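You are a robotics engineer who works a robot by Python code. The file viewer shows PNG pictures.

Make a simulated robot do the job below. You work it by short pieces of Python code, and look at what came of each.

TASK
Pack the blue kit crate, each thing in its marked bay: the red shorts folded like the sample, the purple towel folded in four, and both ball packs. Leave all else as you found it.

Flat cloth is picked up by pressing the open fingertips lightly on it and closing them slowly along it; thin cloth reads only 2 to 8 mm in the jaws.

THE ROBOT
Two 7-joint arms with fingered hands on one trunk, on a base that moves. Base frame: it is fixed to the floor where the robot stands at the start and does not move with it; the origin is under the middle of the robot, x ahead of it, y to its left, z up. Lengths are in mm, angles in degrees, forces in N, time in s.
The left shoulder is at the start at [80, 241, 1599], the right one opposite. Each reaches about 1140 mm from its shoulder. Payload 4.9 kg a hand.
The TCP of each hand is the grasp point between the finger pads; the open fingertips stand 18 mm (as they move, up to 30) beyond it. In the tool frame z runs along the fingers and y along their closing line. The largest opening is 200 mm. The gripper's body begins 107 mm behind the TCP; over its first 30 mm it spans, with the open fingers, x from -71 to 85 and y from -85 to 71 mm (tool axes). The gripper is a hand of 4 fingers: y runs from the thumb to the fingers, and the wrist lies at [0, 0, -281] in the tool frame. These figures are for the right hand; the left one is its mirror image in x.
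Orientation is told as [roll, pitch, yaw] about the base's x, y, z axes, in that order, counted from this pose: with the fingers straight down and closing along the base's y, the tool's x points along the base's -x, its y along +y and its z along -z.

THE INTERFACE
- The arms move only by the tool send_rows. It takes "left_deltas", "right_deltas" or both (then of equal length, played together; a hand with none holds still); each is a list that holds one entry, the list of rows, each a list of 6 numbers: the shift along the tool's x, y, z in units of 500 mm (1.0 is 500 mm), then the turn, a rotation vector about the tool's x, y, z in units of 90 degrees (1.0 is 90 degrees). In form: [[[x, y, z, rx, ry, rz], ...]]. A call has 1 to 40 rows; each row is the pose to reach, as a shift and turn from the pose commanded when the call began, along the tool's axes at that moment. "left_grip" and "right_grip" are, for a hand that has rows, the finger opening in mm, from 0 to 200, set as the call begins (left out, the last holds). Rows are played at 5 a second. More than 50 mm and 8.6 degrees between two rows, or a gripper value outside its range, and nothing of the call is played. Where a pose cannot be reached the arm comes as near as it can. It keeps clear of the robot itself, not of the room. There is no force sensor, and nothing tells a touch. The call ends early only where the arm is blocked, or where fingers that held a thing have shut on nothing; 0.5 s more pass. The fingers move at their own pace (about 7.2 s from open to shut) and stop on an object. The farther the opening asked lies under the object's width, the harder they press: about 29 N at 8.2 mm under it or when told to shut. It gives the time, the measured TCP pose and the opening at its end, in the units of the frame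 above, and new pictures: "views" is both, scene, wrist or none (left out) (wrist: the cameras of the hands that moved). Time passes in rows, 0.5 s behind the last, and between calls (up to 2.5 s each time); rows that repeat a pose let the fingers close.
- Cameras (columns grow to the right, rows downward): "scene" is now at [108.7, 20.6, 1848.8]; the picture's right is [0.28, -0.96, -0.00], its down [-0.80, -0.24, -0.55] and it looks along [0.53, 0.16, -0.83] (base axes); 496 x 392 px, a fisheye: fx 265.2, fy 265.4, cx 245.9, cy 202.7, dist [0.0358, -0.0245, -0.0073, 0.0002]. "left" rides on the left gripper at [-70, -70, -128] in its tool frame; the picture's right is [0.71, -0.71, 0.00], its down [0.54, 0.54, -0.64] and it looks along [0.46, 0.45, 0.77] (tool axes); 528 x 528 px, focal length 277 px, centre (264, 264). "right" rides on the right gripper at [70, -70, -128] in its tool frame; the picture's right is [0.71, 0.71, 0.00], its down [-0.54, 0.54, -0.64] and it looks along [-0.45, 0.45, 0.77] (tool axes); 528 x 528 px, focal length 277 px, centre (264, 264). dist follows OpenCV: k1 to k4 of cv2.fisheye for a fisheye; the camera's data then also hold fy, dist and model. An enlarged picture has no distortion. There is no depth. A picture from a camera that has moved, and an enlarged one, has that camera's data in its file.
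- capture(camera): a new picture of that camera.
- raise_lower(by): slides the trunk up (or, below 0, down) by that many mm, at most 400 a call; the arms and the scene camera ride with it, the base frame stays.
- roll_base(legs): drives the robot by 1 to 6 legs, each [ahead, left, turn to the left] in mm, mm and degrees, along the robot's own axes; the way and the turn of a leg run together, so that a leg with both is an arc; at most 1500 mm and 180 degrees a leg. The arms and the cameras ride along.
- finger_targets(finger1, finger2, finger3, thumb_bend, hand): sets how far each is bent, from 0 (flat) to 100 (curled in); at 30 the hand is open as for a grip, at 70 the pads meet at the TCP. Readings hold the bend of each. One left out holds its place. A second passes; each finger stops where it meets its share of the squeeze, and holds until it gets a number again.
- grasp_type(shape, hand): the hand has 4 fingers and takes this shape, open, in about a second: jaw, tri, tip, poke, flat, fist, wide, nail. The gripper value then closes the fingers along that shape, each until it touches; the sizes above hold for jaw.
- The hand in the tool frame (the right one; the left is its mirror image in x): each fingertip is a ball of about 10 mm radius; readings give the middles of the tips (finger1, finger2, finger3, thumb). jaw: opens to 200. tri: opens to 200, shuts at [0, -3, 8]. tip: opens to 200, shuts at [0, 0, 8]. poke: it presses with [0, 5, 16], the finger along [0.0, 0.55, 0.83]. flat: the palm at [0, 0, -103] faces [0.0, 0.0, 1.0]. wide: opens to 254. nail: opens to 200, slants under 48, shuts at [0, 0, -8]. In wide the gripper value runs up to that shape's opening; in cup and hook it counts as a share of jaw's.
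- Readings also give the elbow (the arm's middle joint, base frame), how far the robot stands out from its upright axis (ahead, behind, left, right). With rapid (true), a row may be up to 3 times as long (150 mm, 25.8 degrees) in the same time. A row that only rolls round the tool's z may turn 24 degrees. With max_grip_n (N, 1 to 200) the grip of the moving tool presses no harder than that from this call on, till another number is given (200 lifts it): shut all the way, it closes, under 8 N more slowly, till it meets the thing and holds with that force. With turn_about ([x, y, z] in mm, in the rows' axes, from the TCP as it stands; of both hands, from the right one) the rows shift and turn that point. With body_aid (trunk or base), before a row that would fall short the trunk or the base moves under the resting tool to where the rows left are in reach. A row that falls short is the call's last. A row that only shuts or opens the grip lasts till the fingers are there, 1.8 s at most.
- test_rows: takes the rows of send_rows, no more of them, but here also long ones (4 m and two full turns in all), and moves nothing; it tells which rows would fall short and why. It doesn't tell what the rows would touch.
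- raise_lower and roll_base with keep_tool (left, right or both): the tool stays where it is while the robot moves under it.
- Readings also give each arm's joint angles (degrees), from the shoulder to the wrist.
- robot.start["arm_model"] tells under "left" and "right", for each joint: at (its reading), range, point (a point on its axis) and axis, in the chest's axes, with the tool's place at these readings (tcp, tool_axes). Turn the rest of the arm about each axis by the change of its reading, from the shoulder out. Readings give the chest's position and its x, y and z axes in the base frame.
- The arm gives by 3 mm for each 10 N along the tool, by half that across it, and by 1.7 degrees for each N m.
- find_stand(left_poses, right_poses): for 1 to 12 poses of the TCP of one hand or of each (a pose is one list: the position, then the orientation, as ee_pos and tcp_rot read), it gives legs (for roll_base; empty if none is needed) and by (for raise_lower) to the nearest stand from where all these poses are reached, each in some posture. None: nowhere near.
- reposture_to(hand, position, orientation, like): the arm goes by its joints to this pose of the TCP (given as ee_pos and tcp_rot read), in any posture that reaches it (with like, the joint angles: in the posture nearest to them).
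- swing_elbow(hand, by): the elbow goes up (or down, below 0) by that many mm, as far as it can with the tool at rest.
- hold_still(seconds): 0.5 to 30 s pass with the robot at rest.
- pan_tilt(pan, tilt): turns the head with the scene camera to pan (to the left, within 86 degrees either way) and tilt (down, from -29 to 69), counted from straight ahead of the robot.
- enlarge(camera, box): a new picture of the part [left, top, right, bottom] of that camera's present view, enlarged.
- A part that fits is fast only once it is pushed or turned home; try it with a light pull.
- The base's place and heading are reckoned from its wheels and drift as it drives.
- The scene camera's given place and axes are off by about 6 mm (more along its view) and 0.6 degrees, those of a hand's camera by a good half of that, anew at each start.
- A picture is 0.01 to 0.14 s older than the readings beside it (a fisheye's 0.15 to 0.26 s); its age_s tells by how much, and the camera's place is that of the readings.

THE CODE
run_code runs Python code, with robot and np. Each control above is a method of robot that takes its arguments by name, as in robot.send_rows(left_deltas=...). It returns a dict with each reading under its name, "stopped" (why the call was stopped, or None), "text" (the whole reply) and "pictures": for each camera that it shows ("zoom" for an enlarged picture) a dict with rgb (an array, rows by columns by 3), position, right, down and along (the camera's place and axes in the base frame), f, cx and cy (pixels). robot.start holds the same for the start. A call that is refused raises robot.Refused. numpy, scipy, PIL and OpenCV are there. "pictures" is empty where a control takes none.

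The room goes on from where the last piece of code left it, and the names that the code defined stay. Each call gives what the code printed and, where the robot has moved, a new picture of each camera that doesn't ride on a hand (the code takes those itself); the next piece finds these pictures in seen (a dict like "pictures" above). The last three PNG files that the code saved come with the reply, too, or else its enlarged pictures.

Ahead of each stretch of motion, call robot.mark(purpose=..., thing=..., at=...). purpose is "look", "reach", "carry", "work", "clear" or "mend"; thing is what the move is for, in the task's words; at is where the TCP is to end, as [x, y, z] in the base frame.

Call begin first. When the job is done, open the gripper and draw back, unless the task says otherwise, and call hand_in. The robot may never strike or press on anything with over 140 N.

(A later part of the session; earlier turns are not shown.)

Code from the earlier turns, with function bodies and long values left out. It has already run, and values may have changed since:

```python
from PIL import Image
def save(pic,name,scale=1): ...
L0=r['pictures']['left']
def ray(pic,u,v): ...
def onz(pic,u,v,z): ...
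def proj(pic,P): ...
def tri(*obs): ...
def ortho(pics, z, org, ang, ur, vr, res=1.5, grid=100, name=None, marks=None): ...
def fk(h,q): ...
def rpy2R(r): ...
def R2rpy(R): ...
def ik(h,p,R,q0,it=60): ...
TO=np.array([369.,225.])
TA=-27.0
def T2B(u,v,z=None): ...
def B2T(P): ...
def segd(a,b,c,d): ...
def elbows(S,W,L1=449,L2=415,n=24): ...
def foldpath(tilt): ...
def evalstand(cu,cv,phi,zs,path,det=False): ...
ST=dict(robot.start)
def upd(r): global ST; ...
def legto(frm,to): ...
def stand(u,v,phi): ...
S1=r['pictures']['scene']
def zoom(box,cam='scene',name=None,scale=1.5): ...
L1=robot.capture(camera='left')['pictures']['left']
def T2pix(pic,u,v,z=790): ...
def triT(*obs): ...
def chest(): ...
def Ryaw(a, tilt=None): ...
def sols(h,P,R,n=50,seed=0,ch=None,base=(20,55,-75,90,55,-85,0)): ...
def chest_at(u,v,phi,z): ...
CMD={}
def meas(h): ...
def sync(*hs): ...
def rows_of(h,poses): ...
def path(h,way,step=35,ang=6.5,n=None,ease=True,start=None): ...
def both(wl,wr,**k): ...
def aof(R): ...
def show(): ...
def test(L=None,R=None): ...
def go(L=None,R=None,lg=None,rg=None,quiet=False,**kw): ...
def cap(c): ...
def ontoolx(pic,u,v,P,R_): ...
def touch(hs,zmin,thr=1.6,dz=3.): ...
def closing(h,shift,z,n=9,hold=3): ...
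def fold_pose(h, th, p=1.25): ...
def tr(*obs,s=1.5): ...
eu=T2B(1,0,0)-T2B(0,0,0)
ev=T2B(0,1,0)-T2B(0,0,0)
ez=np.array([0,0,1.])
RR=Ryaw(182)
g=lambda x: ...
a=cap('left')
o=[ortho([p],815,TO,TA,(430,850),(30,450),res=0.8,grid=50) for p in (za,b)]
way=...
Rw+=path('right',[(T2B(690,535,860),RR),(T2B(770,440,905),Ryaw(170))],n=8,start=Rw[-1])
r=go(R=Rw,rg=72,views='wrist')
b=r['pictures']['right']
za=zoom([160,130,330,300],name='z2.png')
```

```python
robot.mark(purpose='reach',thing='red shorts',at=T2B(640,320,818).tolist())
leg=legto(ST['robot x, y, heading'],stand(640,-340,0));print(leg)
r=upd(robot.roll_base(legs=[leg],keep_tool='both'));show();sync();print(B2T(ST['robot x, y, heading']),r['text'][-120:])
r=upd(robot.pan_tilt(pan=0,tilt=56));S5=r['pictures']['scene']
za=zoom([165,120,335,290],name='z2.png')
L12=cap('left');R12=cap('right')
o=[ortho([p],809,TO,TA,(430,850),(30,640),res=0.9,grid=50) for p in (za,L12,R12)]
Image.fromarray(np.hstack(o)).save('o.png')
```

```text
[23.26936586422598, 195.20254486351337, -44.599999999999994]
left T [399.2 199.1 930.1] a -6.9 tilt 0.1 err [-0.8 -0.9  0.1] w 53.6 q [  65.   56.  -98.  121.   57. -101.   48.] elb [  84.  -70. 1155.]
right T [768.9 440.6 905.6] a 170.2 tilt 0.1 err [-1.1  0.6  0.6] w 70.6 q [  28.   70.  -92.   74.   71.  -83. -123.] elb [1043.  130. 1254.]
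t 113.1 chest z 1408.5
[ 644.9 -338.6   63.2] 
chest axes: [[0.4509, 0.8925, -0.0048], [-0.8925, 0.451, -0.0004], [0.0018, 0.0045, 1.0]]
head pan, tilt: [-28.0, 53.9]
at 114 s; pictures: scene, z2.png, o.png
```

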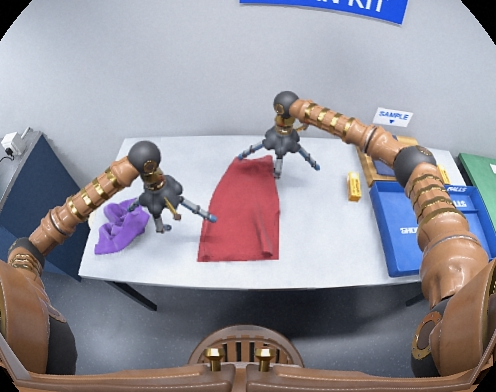

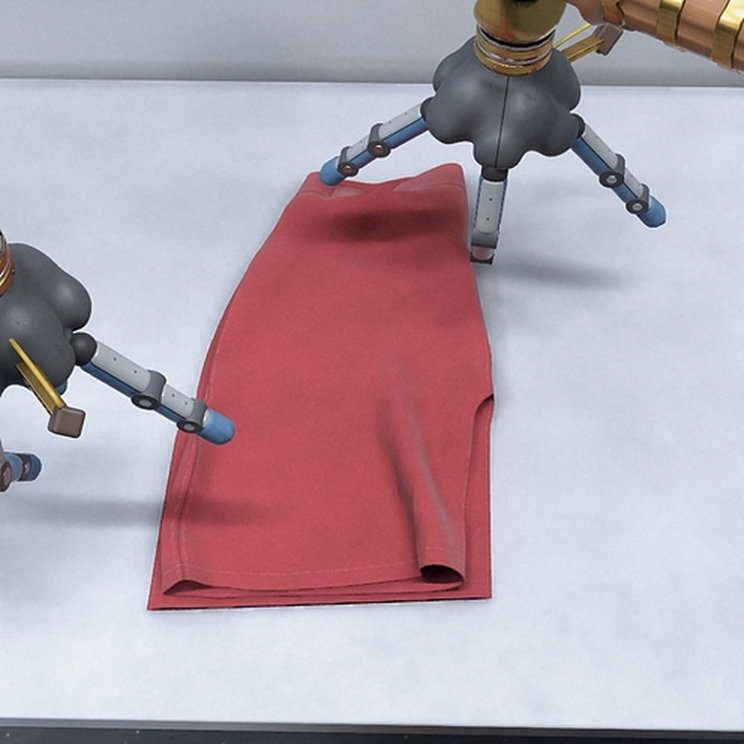

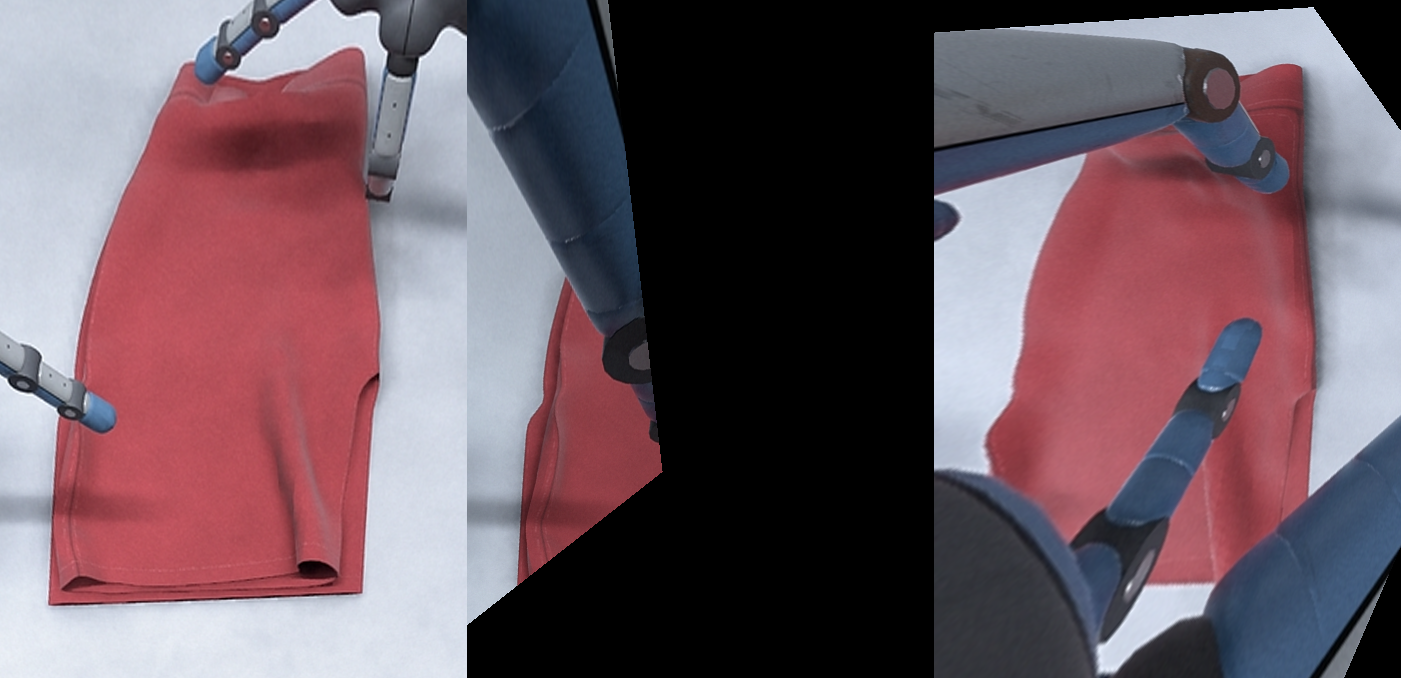

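```python
RL=Ryaw(341);RR=Ryaw(161)
PL=np.array([529,313.]);PR=np.array([747,322.])
Lw,Rw=both([(T2B(490,290,890),RL),(T2B(*PL,850),RL)],[(T2B(760,350,885),RR),(T2B(*PR,850),RR)],n=9)
t_=test(Lw,Rw)
if 'every row is in reach' in t_['text']:
    r=go(Lw,Rw,lg=72,rg=72,views='wrist');L13=r['pictures']['left'];R13=r['pictures']['right']
    Image.fromarray(np.hstack([L13['rgb'],R13['rgb']])).save('w.png')
    def tipsT(h):
        P,R=meas(h);return [B2T(P+R@np.array(x)) for x in ST[h+'_fingertips']]
    mk=tipsT('left')+tipsT('right')
    _=ortho([L13],809,TO,TA,(430,650),(200,430),res=0.5,grid=50,marks=mk,name='a.png');_=ortho([R13],809,TO,TA,(630,850),(200,430),res=0.5,grid=50,marks=mk,name='b.png')
    Image.fromarray(np.hstack([np.array(Image.open('a.png')),np.array(Image.open('b.png'))])).save('o.png')
    import os;os.remove('a.png');os.remove('b.png')
```

```text
TEST: every row is in reach
left fingertips at the last pose, as now bent (base frame): [[1084.0, 159.0, 862.0], [1010.0, 288.0, 842.0], [882.0, 368.0, 864.0], [958.0, 238.0, 842.0]]
right fingertips at the last pose, as now bent (base frame): [[1283.0, 67.0, 862.0], [1150.0, 141.0, 841.0], [1080.0, 277.0, 863.0], [1214.0, 203.0, 842.0]]
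NOTE ["left joints allow a turn about the tool's z of: [220.0, -160.0]", "right joints allow a turn about the tool's z of: [310.0, -70.0]"]
left T [529.8 312.9 850.3] a -19.1 tilt 0.1 err [ 0.8 -0.1  0.3] w 71.3 q [ 38.  55. -92.  94.  55. -91.  37.] elb [ 205.   49. 1151.]
right T [748.4 322.  849.7] a 161.2 tilt 0.0 err [ 1.4 -0.  -0.3] w 70.6 q [  36.   63.  -98.   93.   62.  -84. -101.] elb [1084.   81. 1198.]
t 117.3 chest z 1408.4
at 117 s; pictures: scene, w.png, o.png
```

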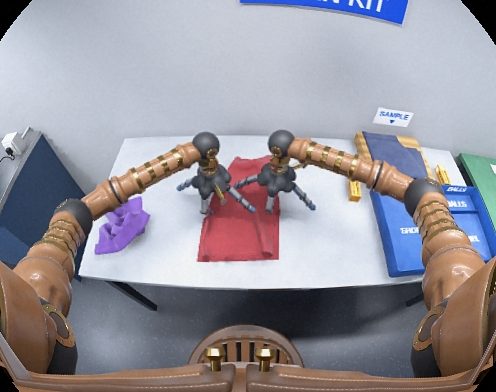

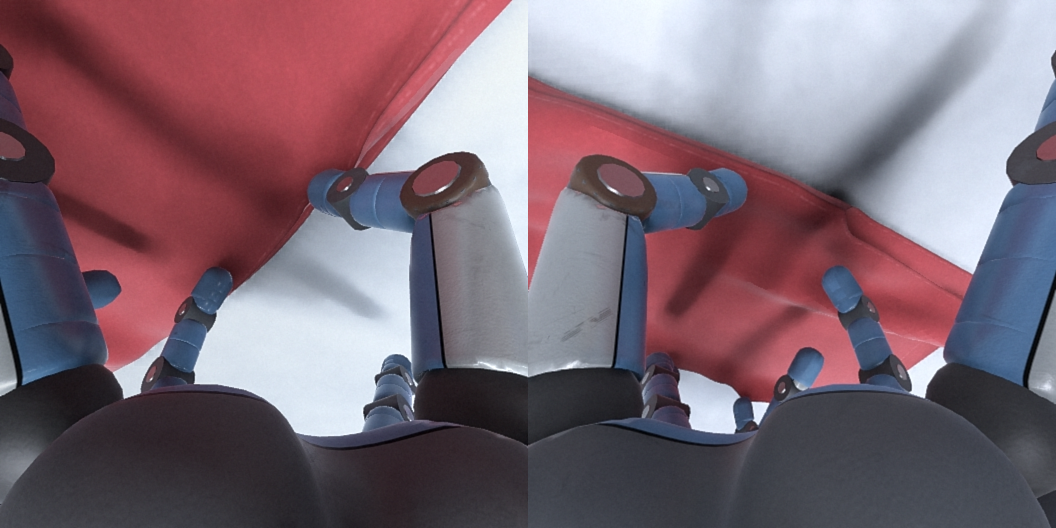

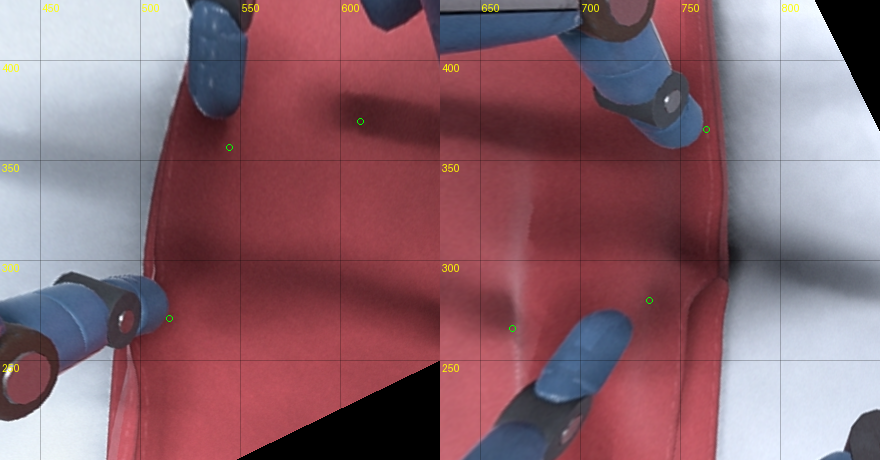

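```python
PR=np.array([743,322.])
Lw,Rw=both([(T2B(*PL,817.5),RL)],[(T2B(*PR,817.5),RR)],n=6)
go(Lw,Rw)
robot.mark(purpose='work',thing='red shorts',at=T2B(640,320,1130).tolist())
r=go([CMD['left']]*15,[CMD['right']]*15,lg=0,rg=0,views='wrist');a=r['pictures']
print(ST['left_fingertips'],ST['right_fingertips'])
Lw,Rw=both([(T2B(*PL,920),RL)],[(T2B(*PR,920),RR)],n=9)
r=go(Lw,Rw,views='wrist');b=r['pictures']
Image.fromarray(np.vstack([np.hstack([x['left']['rgb'],x['right']['rgb']]) for x in (a,b)])).save('w.png')
za=zoom([165,120,335,290],name='z2.png')
```

```text
NOTE ["left joints allow a turn about the tool's z of: [220.0, -160.0]", "right joints allow a turn about the tool's z of: [310.0, -70.0]"]
left T [530.4 313.1 822.1] a -19.2 tilt 0.1 err [1.4 0.1 4.6] w 74.5 q [ 38.  54. -93.  92.  53. -88.  36.] elb [ 213.   45. 1143.]
right T [744.6 322.3 822.2] a 161.2 tilt 0.4 err [1.6 0.3 4.7] w 73.4 q [  35.   61. -100.   90.   60.  -81. -102.] elb [1075.   81. 1188.]
t 119.0 chest z 1409.3
NOTE ["left joints allow a turn about the tool's z of: [220.0, -160.0]", "right joints allow a turn about the tool's z of: [310.0, -70.0]"]
left T [531.3 313.2 820.3] a -19.2 tilt 0.2 err [2.3 0.2 2.8] w 16.2 q [ 38.  54. -93.  92.  53. -88.  36.] elb [ 212.   44. 1142.]
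right T [743.9 322.7 819.7] a 161.3 tilt 0.4 err [0.9 0.7 2.2] w 23.0 q [  36.   61. -100.   90.   60.  -81. -102.] elb [1075.   80. 1187.]
t 125.7 chest z 1408.9
[[-116.1, 0.0, 5.9], [-1.2, 15.2, 5.3], [115.9, -0.2, 5.3], [0.2, -7.5, 4.6]] [[114.3, -0.5, 6.9], [0.4, -5.4, 1.8], [-119.0, 0.4, 4.5], [-0.1, -27.3, 4.4]]
NOTE ["left joints allow a turn about the tool's z of: [220.0, -150.0]", "right joints allow a turn about the tool's z of: [290.0, -80.0]"]
left T [530.9 313.2 920. ] a -19.1 tilt 0.0 err [1.9 0.2 0. ] w 16.2 q [ 38.  59. -88. 100.  59. -96.  40.] elb [ 195.   65. 1180.]
right T [744.6 322.4 919.5] a 161.2 tilt 0.0 err [ 1.6  0.4 -0.5] w 23.0 q [ 37.  67. -95.  98.  66. -88. -98.] elb [1094.   94. 1230.]
t 128.0 chest z 1408.5
at 128 s; pictures: scene, w.png, z2.png
```

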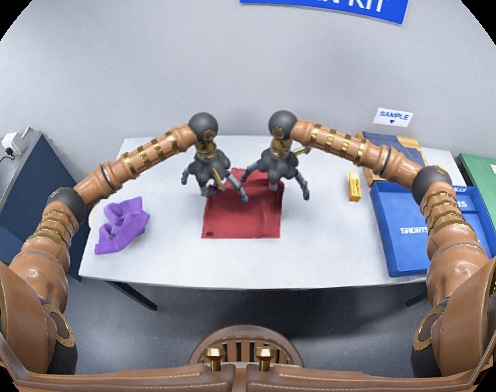

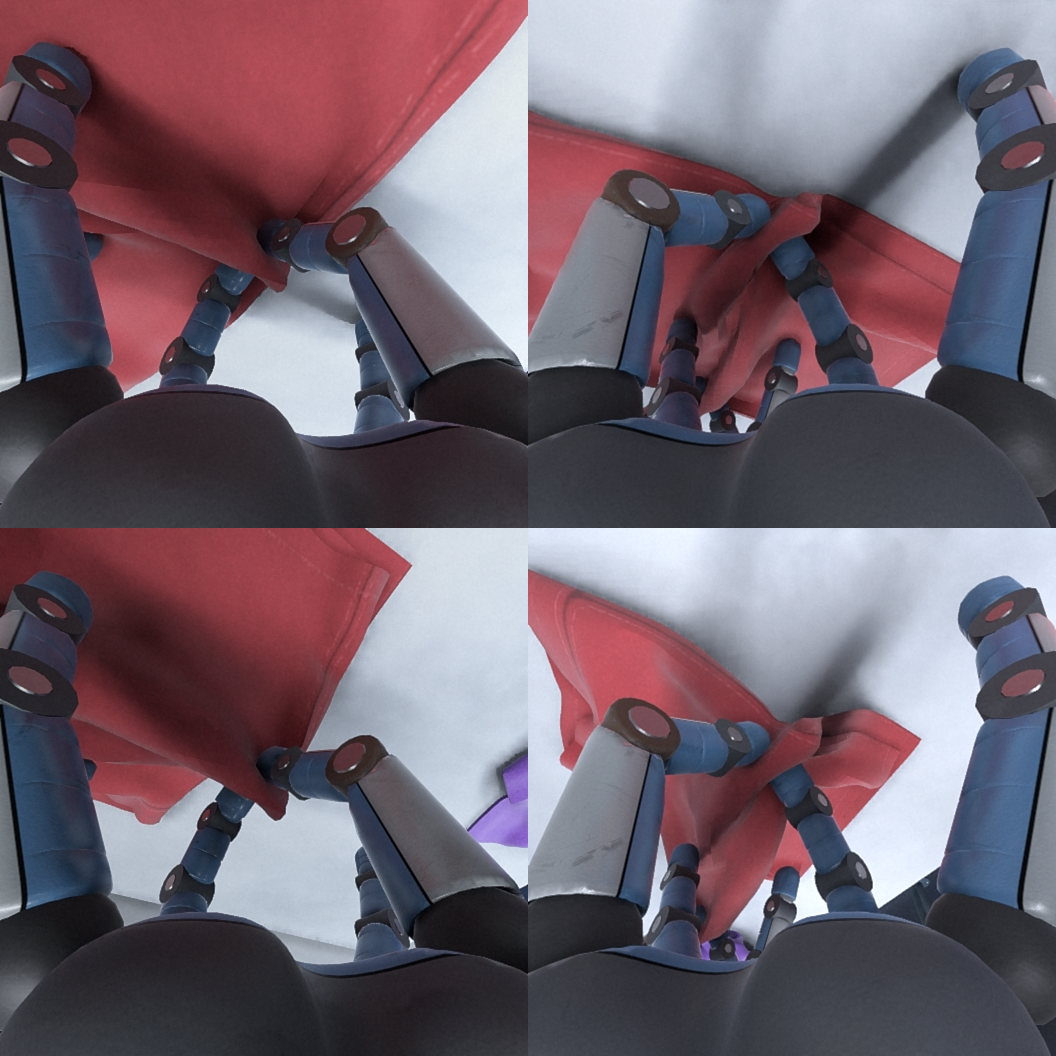

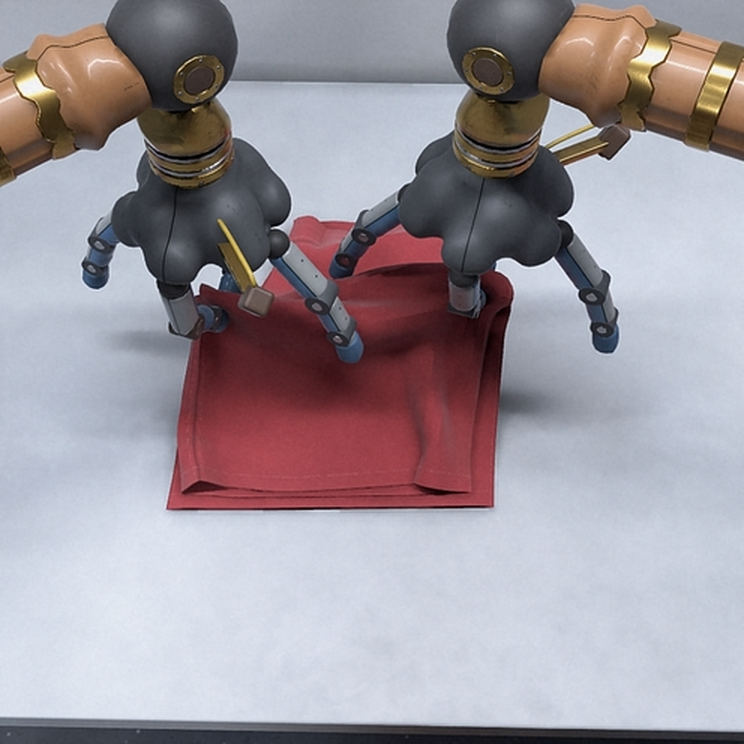

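```python
robot.mark(purpose='carry',thing='red shorts',at=T2B(1350,90,900).tolist())
r=upd(robot.raise_lower(by=265));sync();show()
a=cap('left');b=cap('right');Image.fromarray(np.hstack([a['rgb'],b['rgb']])).save('w.png')
za=zoom([175,120,315,260],name='z2.png')
```

```text
left T [ 530.2  314.  1184.5] a -19.1 tilt 0.1 err [0. 0. 0.] w 16.2 q [ 38.  59. -88. 100.  59. -96.  40.] elb [ 195.   63. 1444.]
right T [ 743.8  323.  1183.9] a 161.2 tilt 0.1 err [0. 0. 0.] w 23.0 q [ 37.  67. -95.  98.  66. -88. -98.] elb [1094.   94. 1495.]
t 131.8 chest z 1673.1
at 133 s; pictures: scene, w.png, z2.png
```

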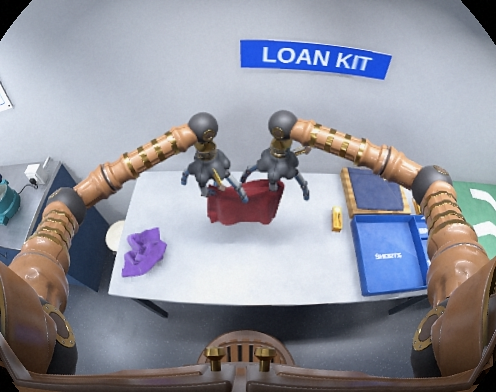

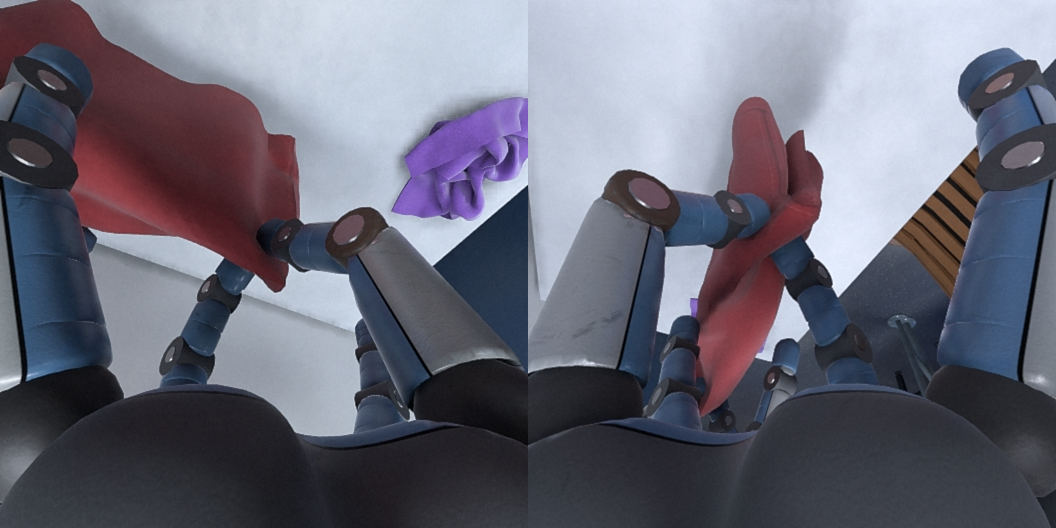

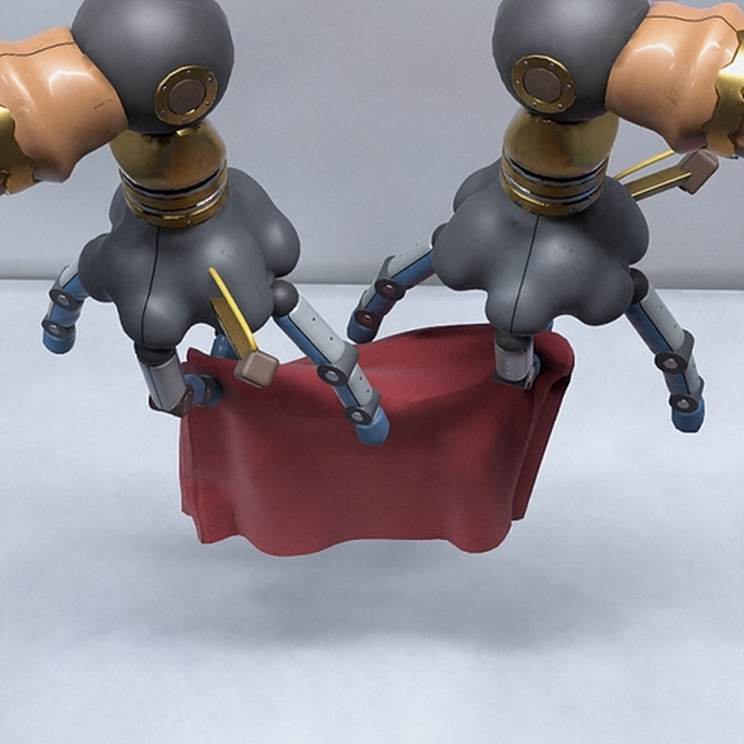

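```python
leg=legto(ST['robot x, y, heading'],stand(1355,-390,0));print(leg)
r=upd(robot.roll_base(legs=[leg]));sync();show();print(B2T(ST['robot x, y, heading']),r['text'][-60:])
S6=r['pictures']['scene'];za=zoom([170,150,370,330],name='z2.png')
L14=cap('left');R14=cap('right');Image.fromarray(np.hstack([L14['rgb'],R14['rgb']])).save('w.png')
o=[ortho([p],875,TO,TA,(1100,1870),(-40,480),res=1.3,grid=50) for p in (za,L14,R14)]
Image.fromarray(np.hstack(o)).save('o.png')
```

```text
[-52.531310647961966, -709.9423602218122, -0.20000000000000284]
left T [1252.4  264.7 1185.2] a -19.4 tilt 0.0 err [0. 0. 0.] w 16.2 q [ 38.  59. -88. 100.  59. -96.  40.] elb [ 915.   16. 1444.]
right T [1466.   273.2 1184.6] a 161.0 tilt 0.1 err [0. 0. 0.] w 22.7 q [ 37.  67. -95.  98.  66. -88. -98.] elb [1815.   43. 1495.]
t 138.2 chest z 1673.2
[1363.8 -388.4   62.9] 0.0004], [0.0027, 0.0044, 1.0]]
head pan, tilt: [-0.1, 55.9]
at 139 s; pictures: scene, z2.png, w.png, o.png
```

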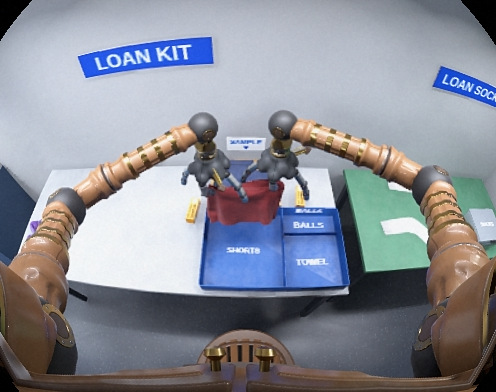

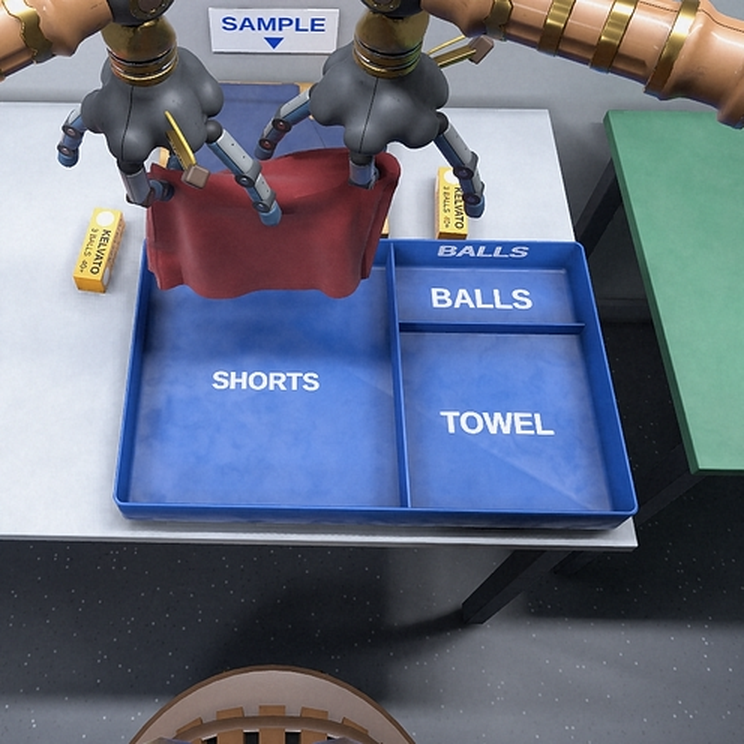

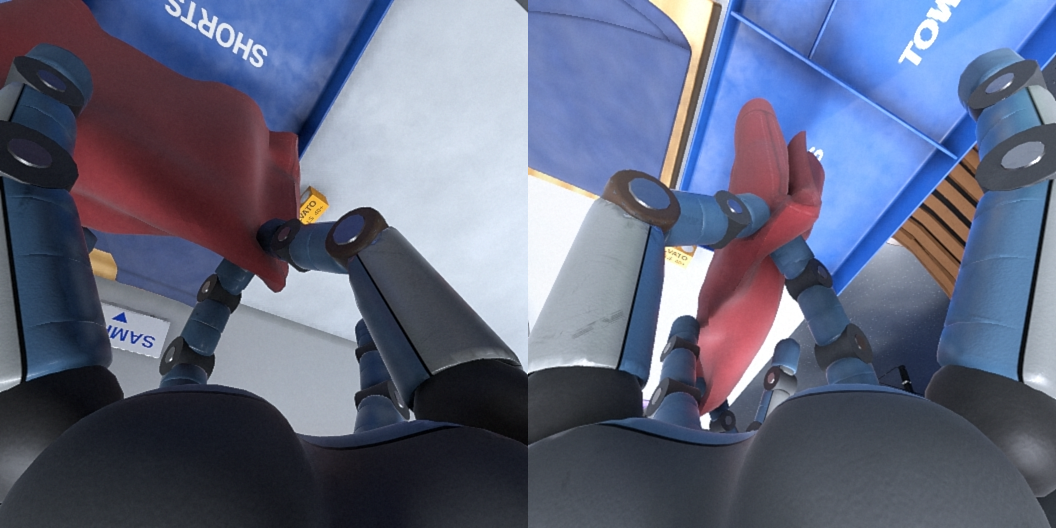

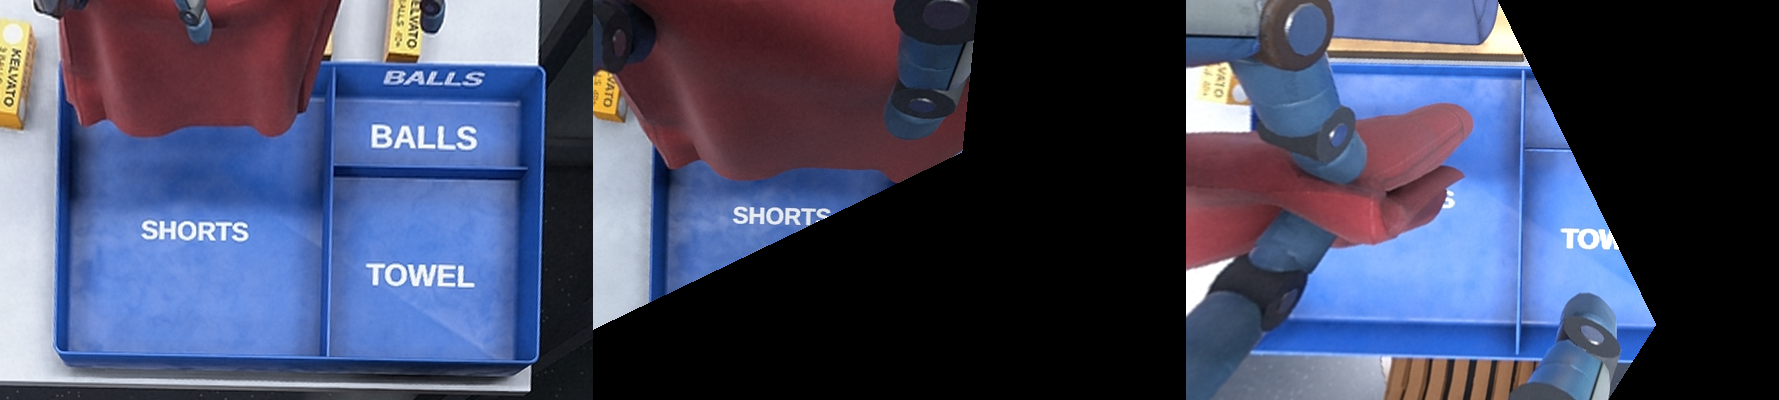

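```python
print(tr((za,409,508),(R14,427*1.5,155*1.5)),tr((za,392,243),(R14,209*1.5,14*1.5)))
def pinch_pose(h,u,v,z,a,tilt):
    R=Ryaw(a,tilt*eu);t=ST[h+'_fingertips'];y=(t[1][1]+t[3][1])/2
    return T2B(u,v,z)-y*R[:,1],R
pl=[(330,1135,0),(368,1064,0),(362,1043,0),(330,1028,2),(308,996,4),(275,982,6),(205,918,10),(160,882,12)]
wl=[pinch_pose('left',1252,v+2,z,343,t) for v,z,t in pl];wr=[pinch_pose('right',1477,v-1,z,163,t) for v,z,t in pl]
Lw,Rw=both(wl,wr,n=30)
t_=test(Lw,Rw)
if 'every row is in reach' in t_['text']:
    r=go(Lw,Rw,views='wrist');a=r['pictures'];Image.fromarray(np.hstack([a['left']['rgb'],a['right']['rgb']])).save('w.png')
    za=zoom([170,170,320,320],name='z2.png')
```

```text
(array([1529.9,   18.5,  863.4]), [2.3, 2.3]) (array([1536.2,  381.4,  889.2]), [3.9, 3.9])
TEST: every row is in reach
left fingertips at the last pose, as now bent (base frame): [[1639.0, -281.0, 868.0], [1568.0, -192.0, 879.0], [1472.0, -121.0, 882.0], [1550.0, -206.0, 875.0]]
right fingertips at the last pose, as now bent (base frame): [[1829.0, -393.0, 865.0], [1749.0, -311.0, 877.0], [1662.0, -234.0, 880.0], [1765.0, -295.0, 880.0]]
NOTE ["left joints allow a turn about the tool's z of: [260.0, -160.0]", "right joints allow a turn about the tool's z of: [310.0, -120.0]"]
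left T [1251.   156.6  882. ] a -17.2 tilt 12.1 err [ 0.3 -1.2  0.9] w 15.8 q [  53.   38. -118.   90.   24.  -67.   46.] elb [ 933. -123. 1312.]
right T [1470.6  143.1  878.7] a 162.8 tilt 11.9 err [-1.6 -0.7 -0. ] w 19.4 q [  48.   45. -124.   91.   27.  -63.  -90.] elb [1804.  -82. 1343.]
t 146.0 chest z 1673.4
at 146 s; pictures: scene, w.png, z2.png
```

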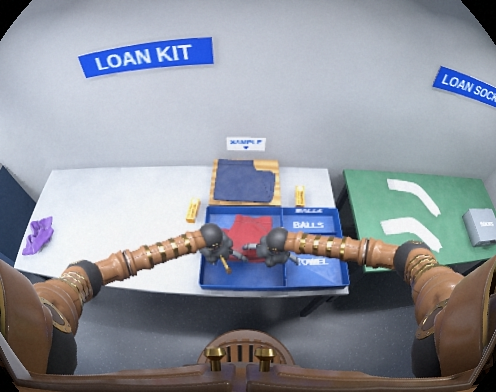

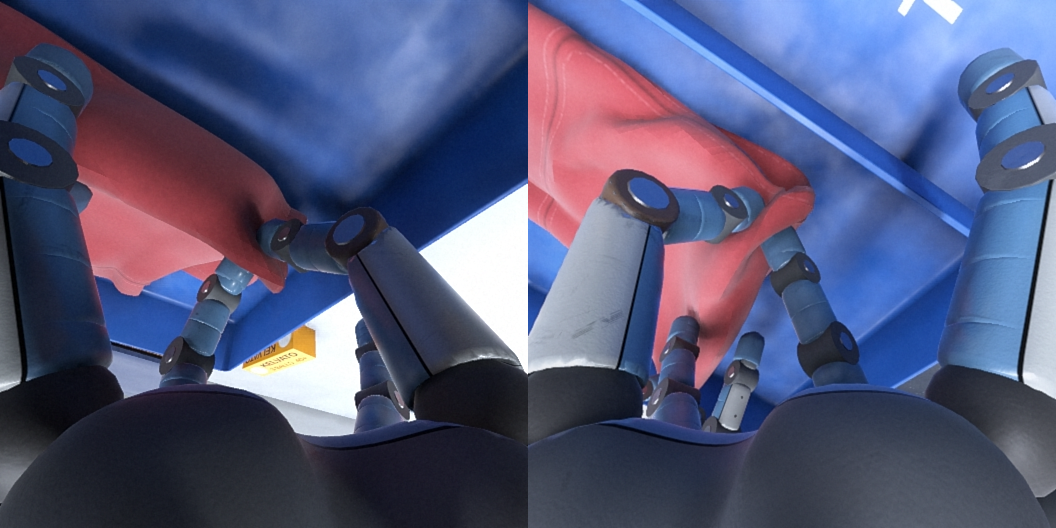

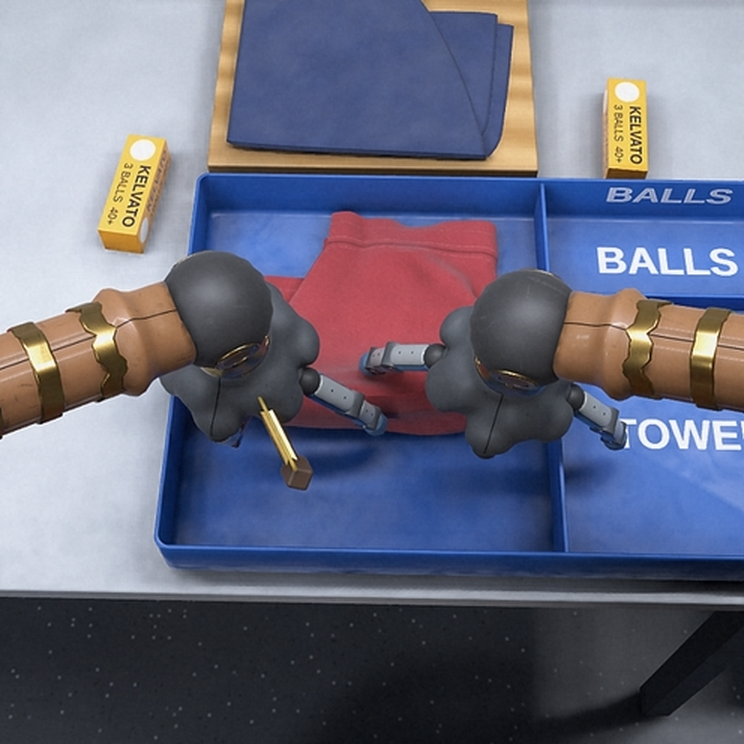

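```python
Lw,Rw=both([pinch_pose('left',1250,130,853,343,6)],[pinch_pose('right',1478,126,853,163,6)],n=5)
go(Lw,Rw)
robot.mark(purpose='clear',thing='red shorts',at=T2B(1350,100,980).tolist())
def rel(h,du,dv,dz):return CMD[h][0]+du*eu+dv*ev+dz*ez,CMD[h][1]
Lw,Rw=both([rel('left',0,-8,8),rel('left',-5,-28,35),rel('left',-110,30,130)],[rel('right',0,-8,8),rel('right',5,-28,35),rel('right',130,30,130)],n=12)
r=go([CMD['left']]*5+Lw,[CMD['right']]*5+Rw,lg=40,rg=40,views='wrist');a=r['pictures'];Image.fromarray(np.hstack([a['left']['rgb'],a['right']['rgb']])).save('w.png')
za=zoom([180,150,320,300],name='z2.png',scale=1.8)
```

```text
NOTE ["left joints allow a turn about the tool's z of: [260.0, -160.0]", "right joints allow a turn about the tool's z of: [300.0, -110.0]"]
left T [1249.   124.3  852.4] a -17.2 tilt 6.0 err [ 0.6 -0.4 -0. ] w 15.8 q [  53.   37. -118.   86.   29.  -67.   43.] elb [ 941. -127. 1305.]
right T [1469.4  105.8  851. ] a 163.1 tilt 6.5 err [-2.3  0.4  0.2] w 19.4 q [  48.   44. -125.   88.   32.  -62.  -92.] elb [1796.  -87. 1335.]
t 147.5 chest z 1673.4
NOTE ["left joints allow a turn about the tool's z of: [250.0, -180.0]", "right joints allow a turn about the tool's z of: [320.0, -100.0]"]
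left T [1137.9  154.7  982.6] a -17.1 tilt 5.9 err [-0.5 -0.   0.2] w 40.0 q [  65.   51. -118.  104.   39.  -75.   38.] elb [ 833. -135. 1377.]
right T [1601.1  135.5  980.7] a 162.9 tilt 6.0 err [-0.6  0.1 -0.1] w 40.0 q [  62.   61. -126.  106.   43.  -66.  -99.] elb [1919. -102. 1433.]
t 152.3 chest z 1673.4
at 152 s; pictures: scene, w.png, z2.png
```

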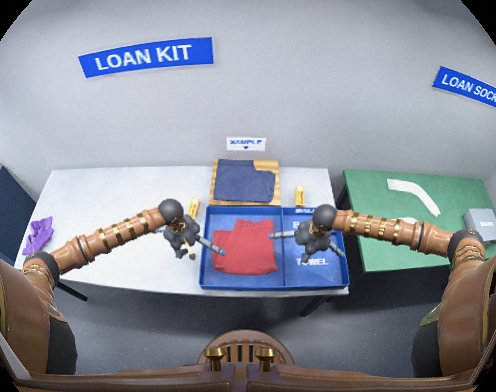

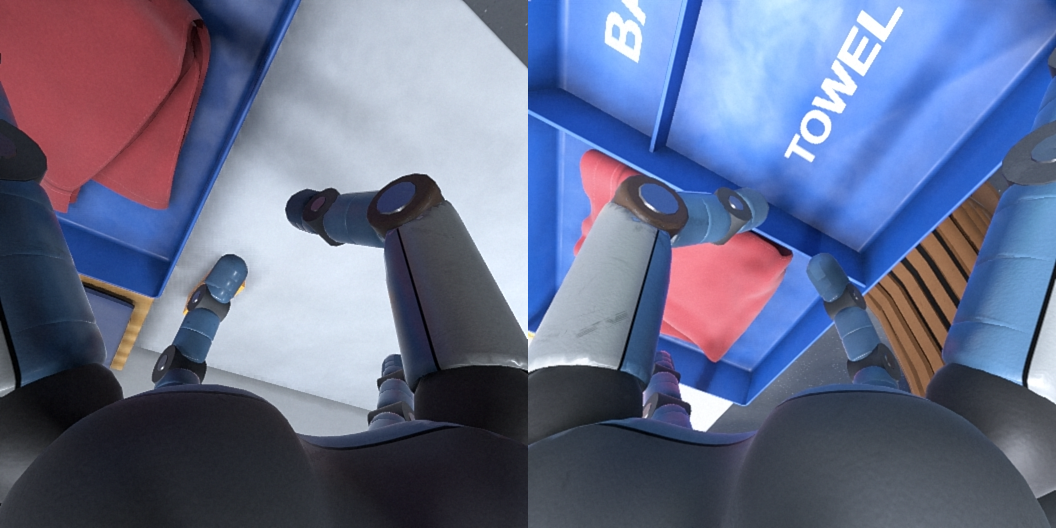

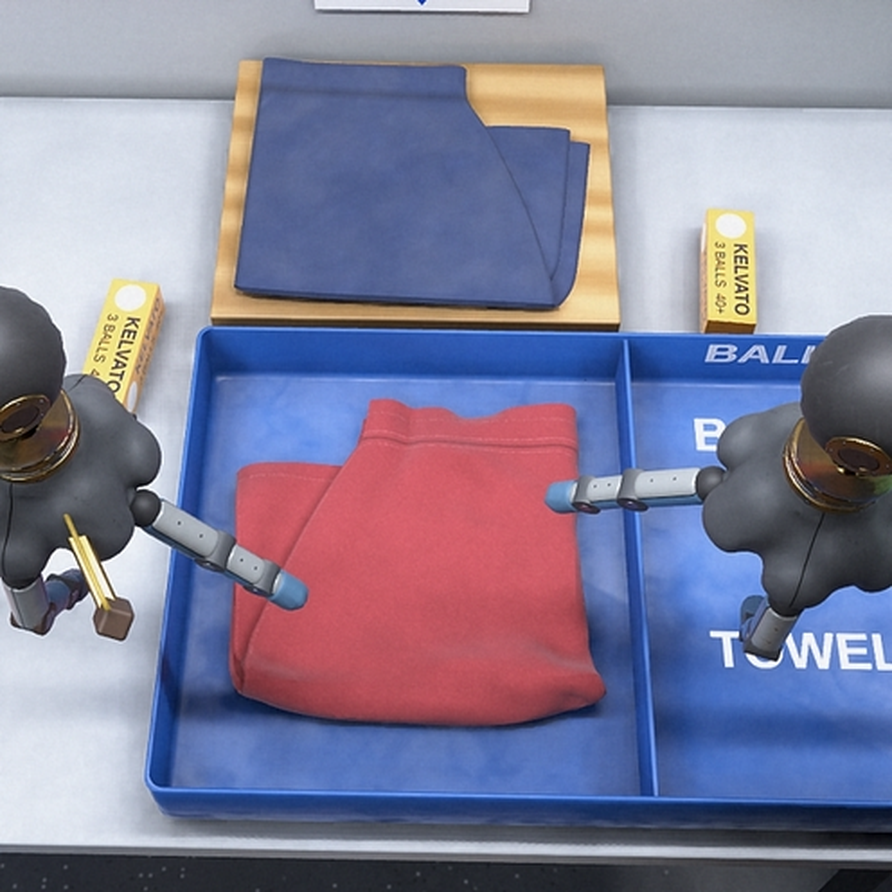

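```python
_=ortho([za],815,TO,TA,(1140,1600),(-20,440),res=0.7,grid=50,name='o1.png')
_=ortho([S1,S5],900,TO,TA,(-900,600),(-700,900),res=2.2,grid=100,name='o2.png')
Image.fromarray(np.hstack([S1['rgb'],S5['rgb']])).resize((1488,588),Image.LANCZOS).save('o3.png')
```

```text
at 152 s; pictures: o1.png, o2.png, o3.png
```

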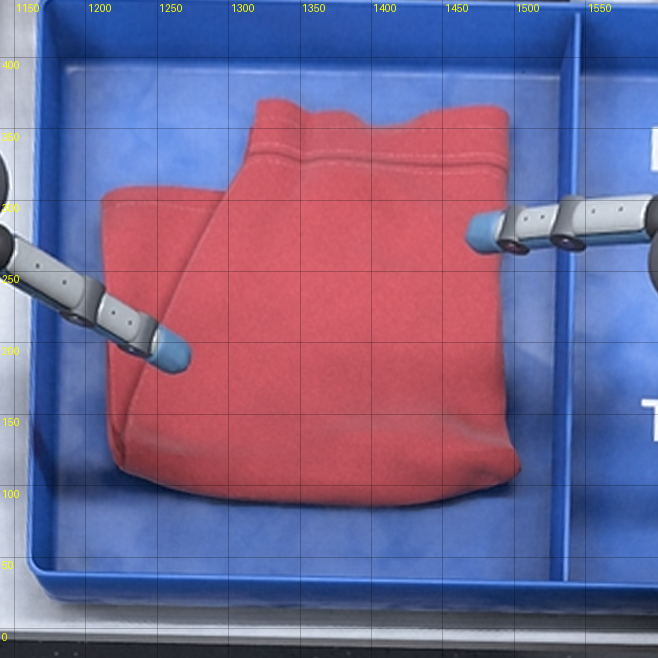

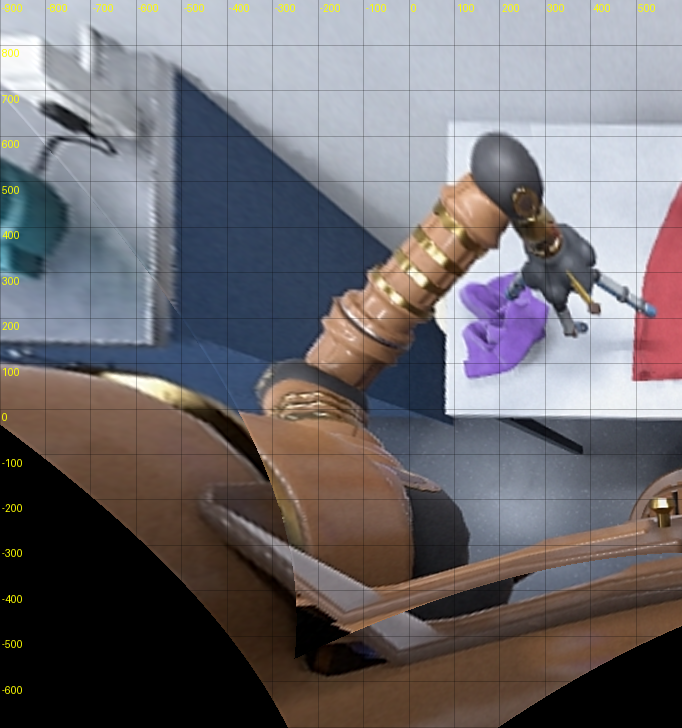

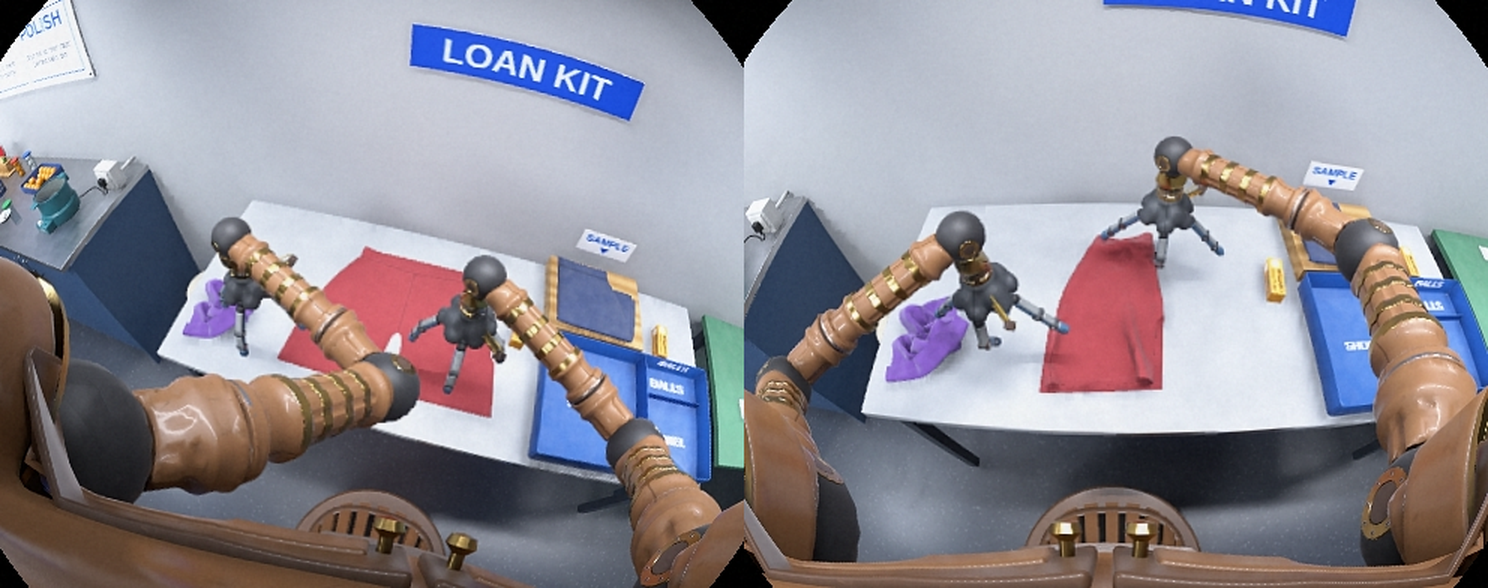

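```python
robot.mark(purpose='reach',thing='purple towel',at=T2B(150,250,830).tolist())
leg=legto(ST['robot x, y, heading'],stand(230,-360,0));print(leg)
r=upd(robot.roll_base(legs=[leg]));sync();show();print(B2T(ST['robot x, y, heading']),r['text'][-60:])
S7=r['pictures']['scene']
c=proj(S7,T2B(145,245,815));print(c)
zt=zoom([c[0]-42,c[1]-42,c[0]+42,c[1]+42],name='z2.png',scale=2)
L15=cap('left');R15=cap('right');Image.fromarray(np.hstack([L15['rgb'],R15['rgb']])).save('w.png')
```

```text
[27.404758527793895, 1133.7936984548646, 0.10000000000000142]
left T [-24.  181.2 981.9] a -17.4 tilt 5.9 err [0. 0. 0.] w 40.0 q [  65.   51. -118.  104.   39.  -75.   38.] elb [-329. -107. 1377.]
right T [438.6 159.6 980.3] a 162.7 tilt 5.9 err [0. 0. 0.] w 40.0 q [  62.   61. -126.  106.   43.  -66.  -99.] elb [ 757.  -79. 1433.]
t 158.4 chest z 1673.4
[ 196.4 -361.4   62.6] 0.0011], [0.0009, 0.0042, 1.0]]
head pan, tilt: [-0.1, 55.9]
[233.5 247.7]
at 158 s; pictures: scene, z2.png, w.png
```

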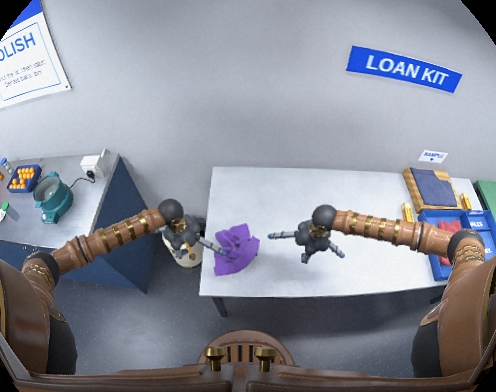

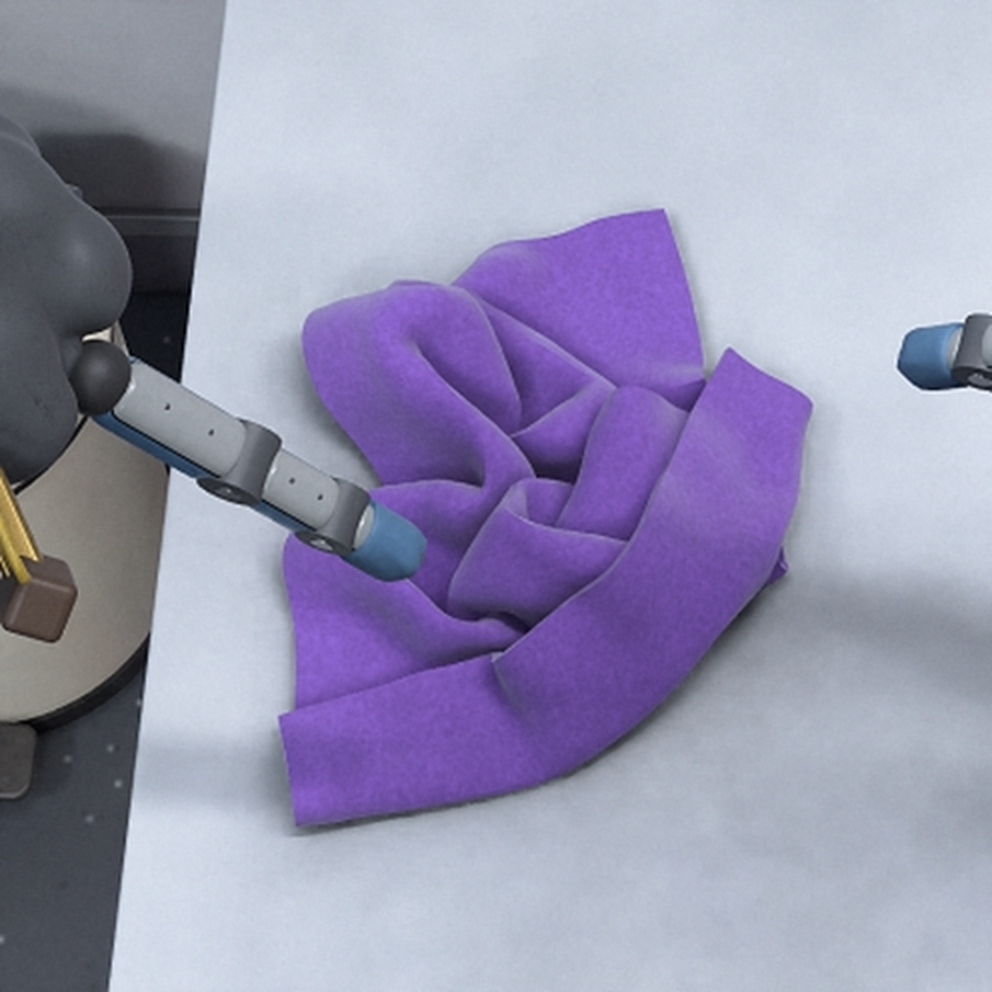

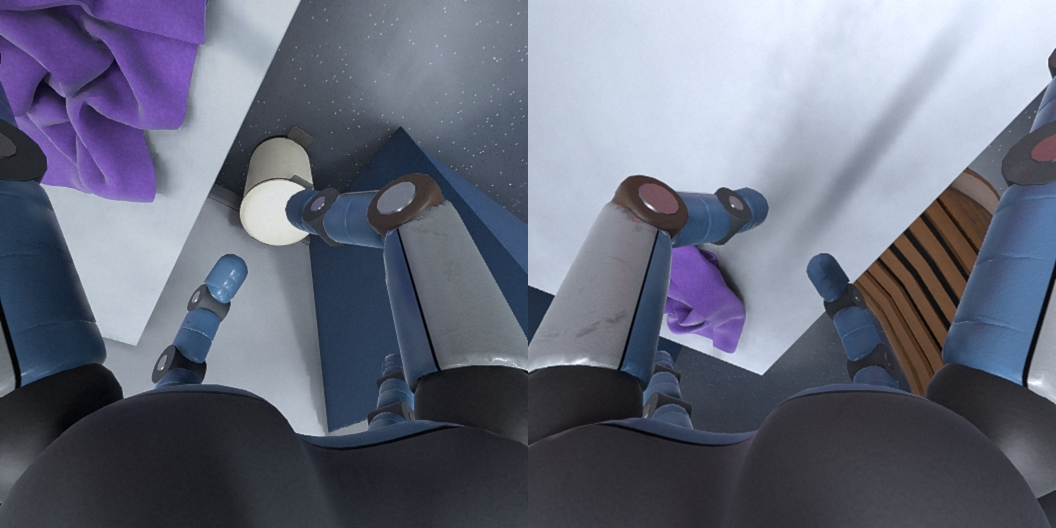

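```python
zl=zoom([0,0,230,230],'left');zr=zoom([110,225,250,365],'right')
Image.fromarray(np.hstack([zl['rgb'],zr['rgb']])).resize((1584,792),Image.LANCZOS).save('w.png')
o=[ortho([p],812,TO,TA,(-30,330),(60,440),res=0.7,grid=50) for p in (zt,L0,L1)]
Image.fromarray(np.hstack(o)).save('o.png')
c=proj(S5,T2B(145,245,815))
```

```text
at 158 s; pictures: w.png, o.png
```

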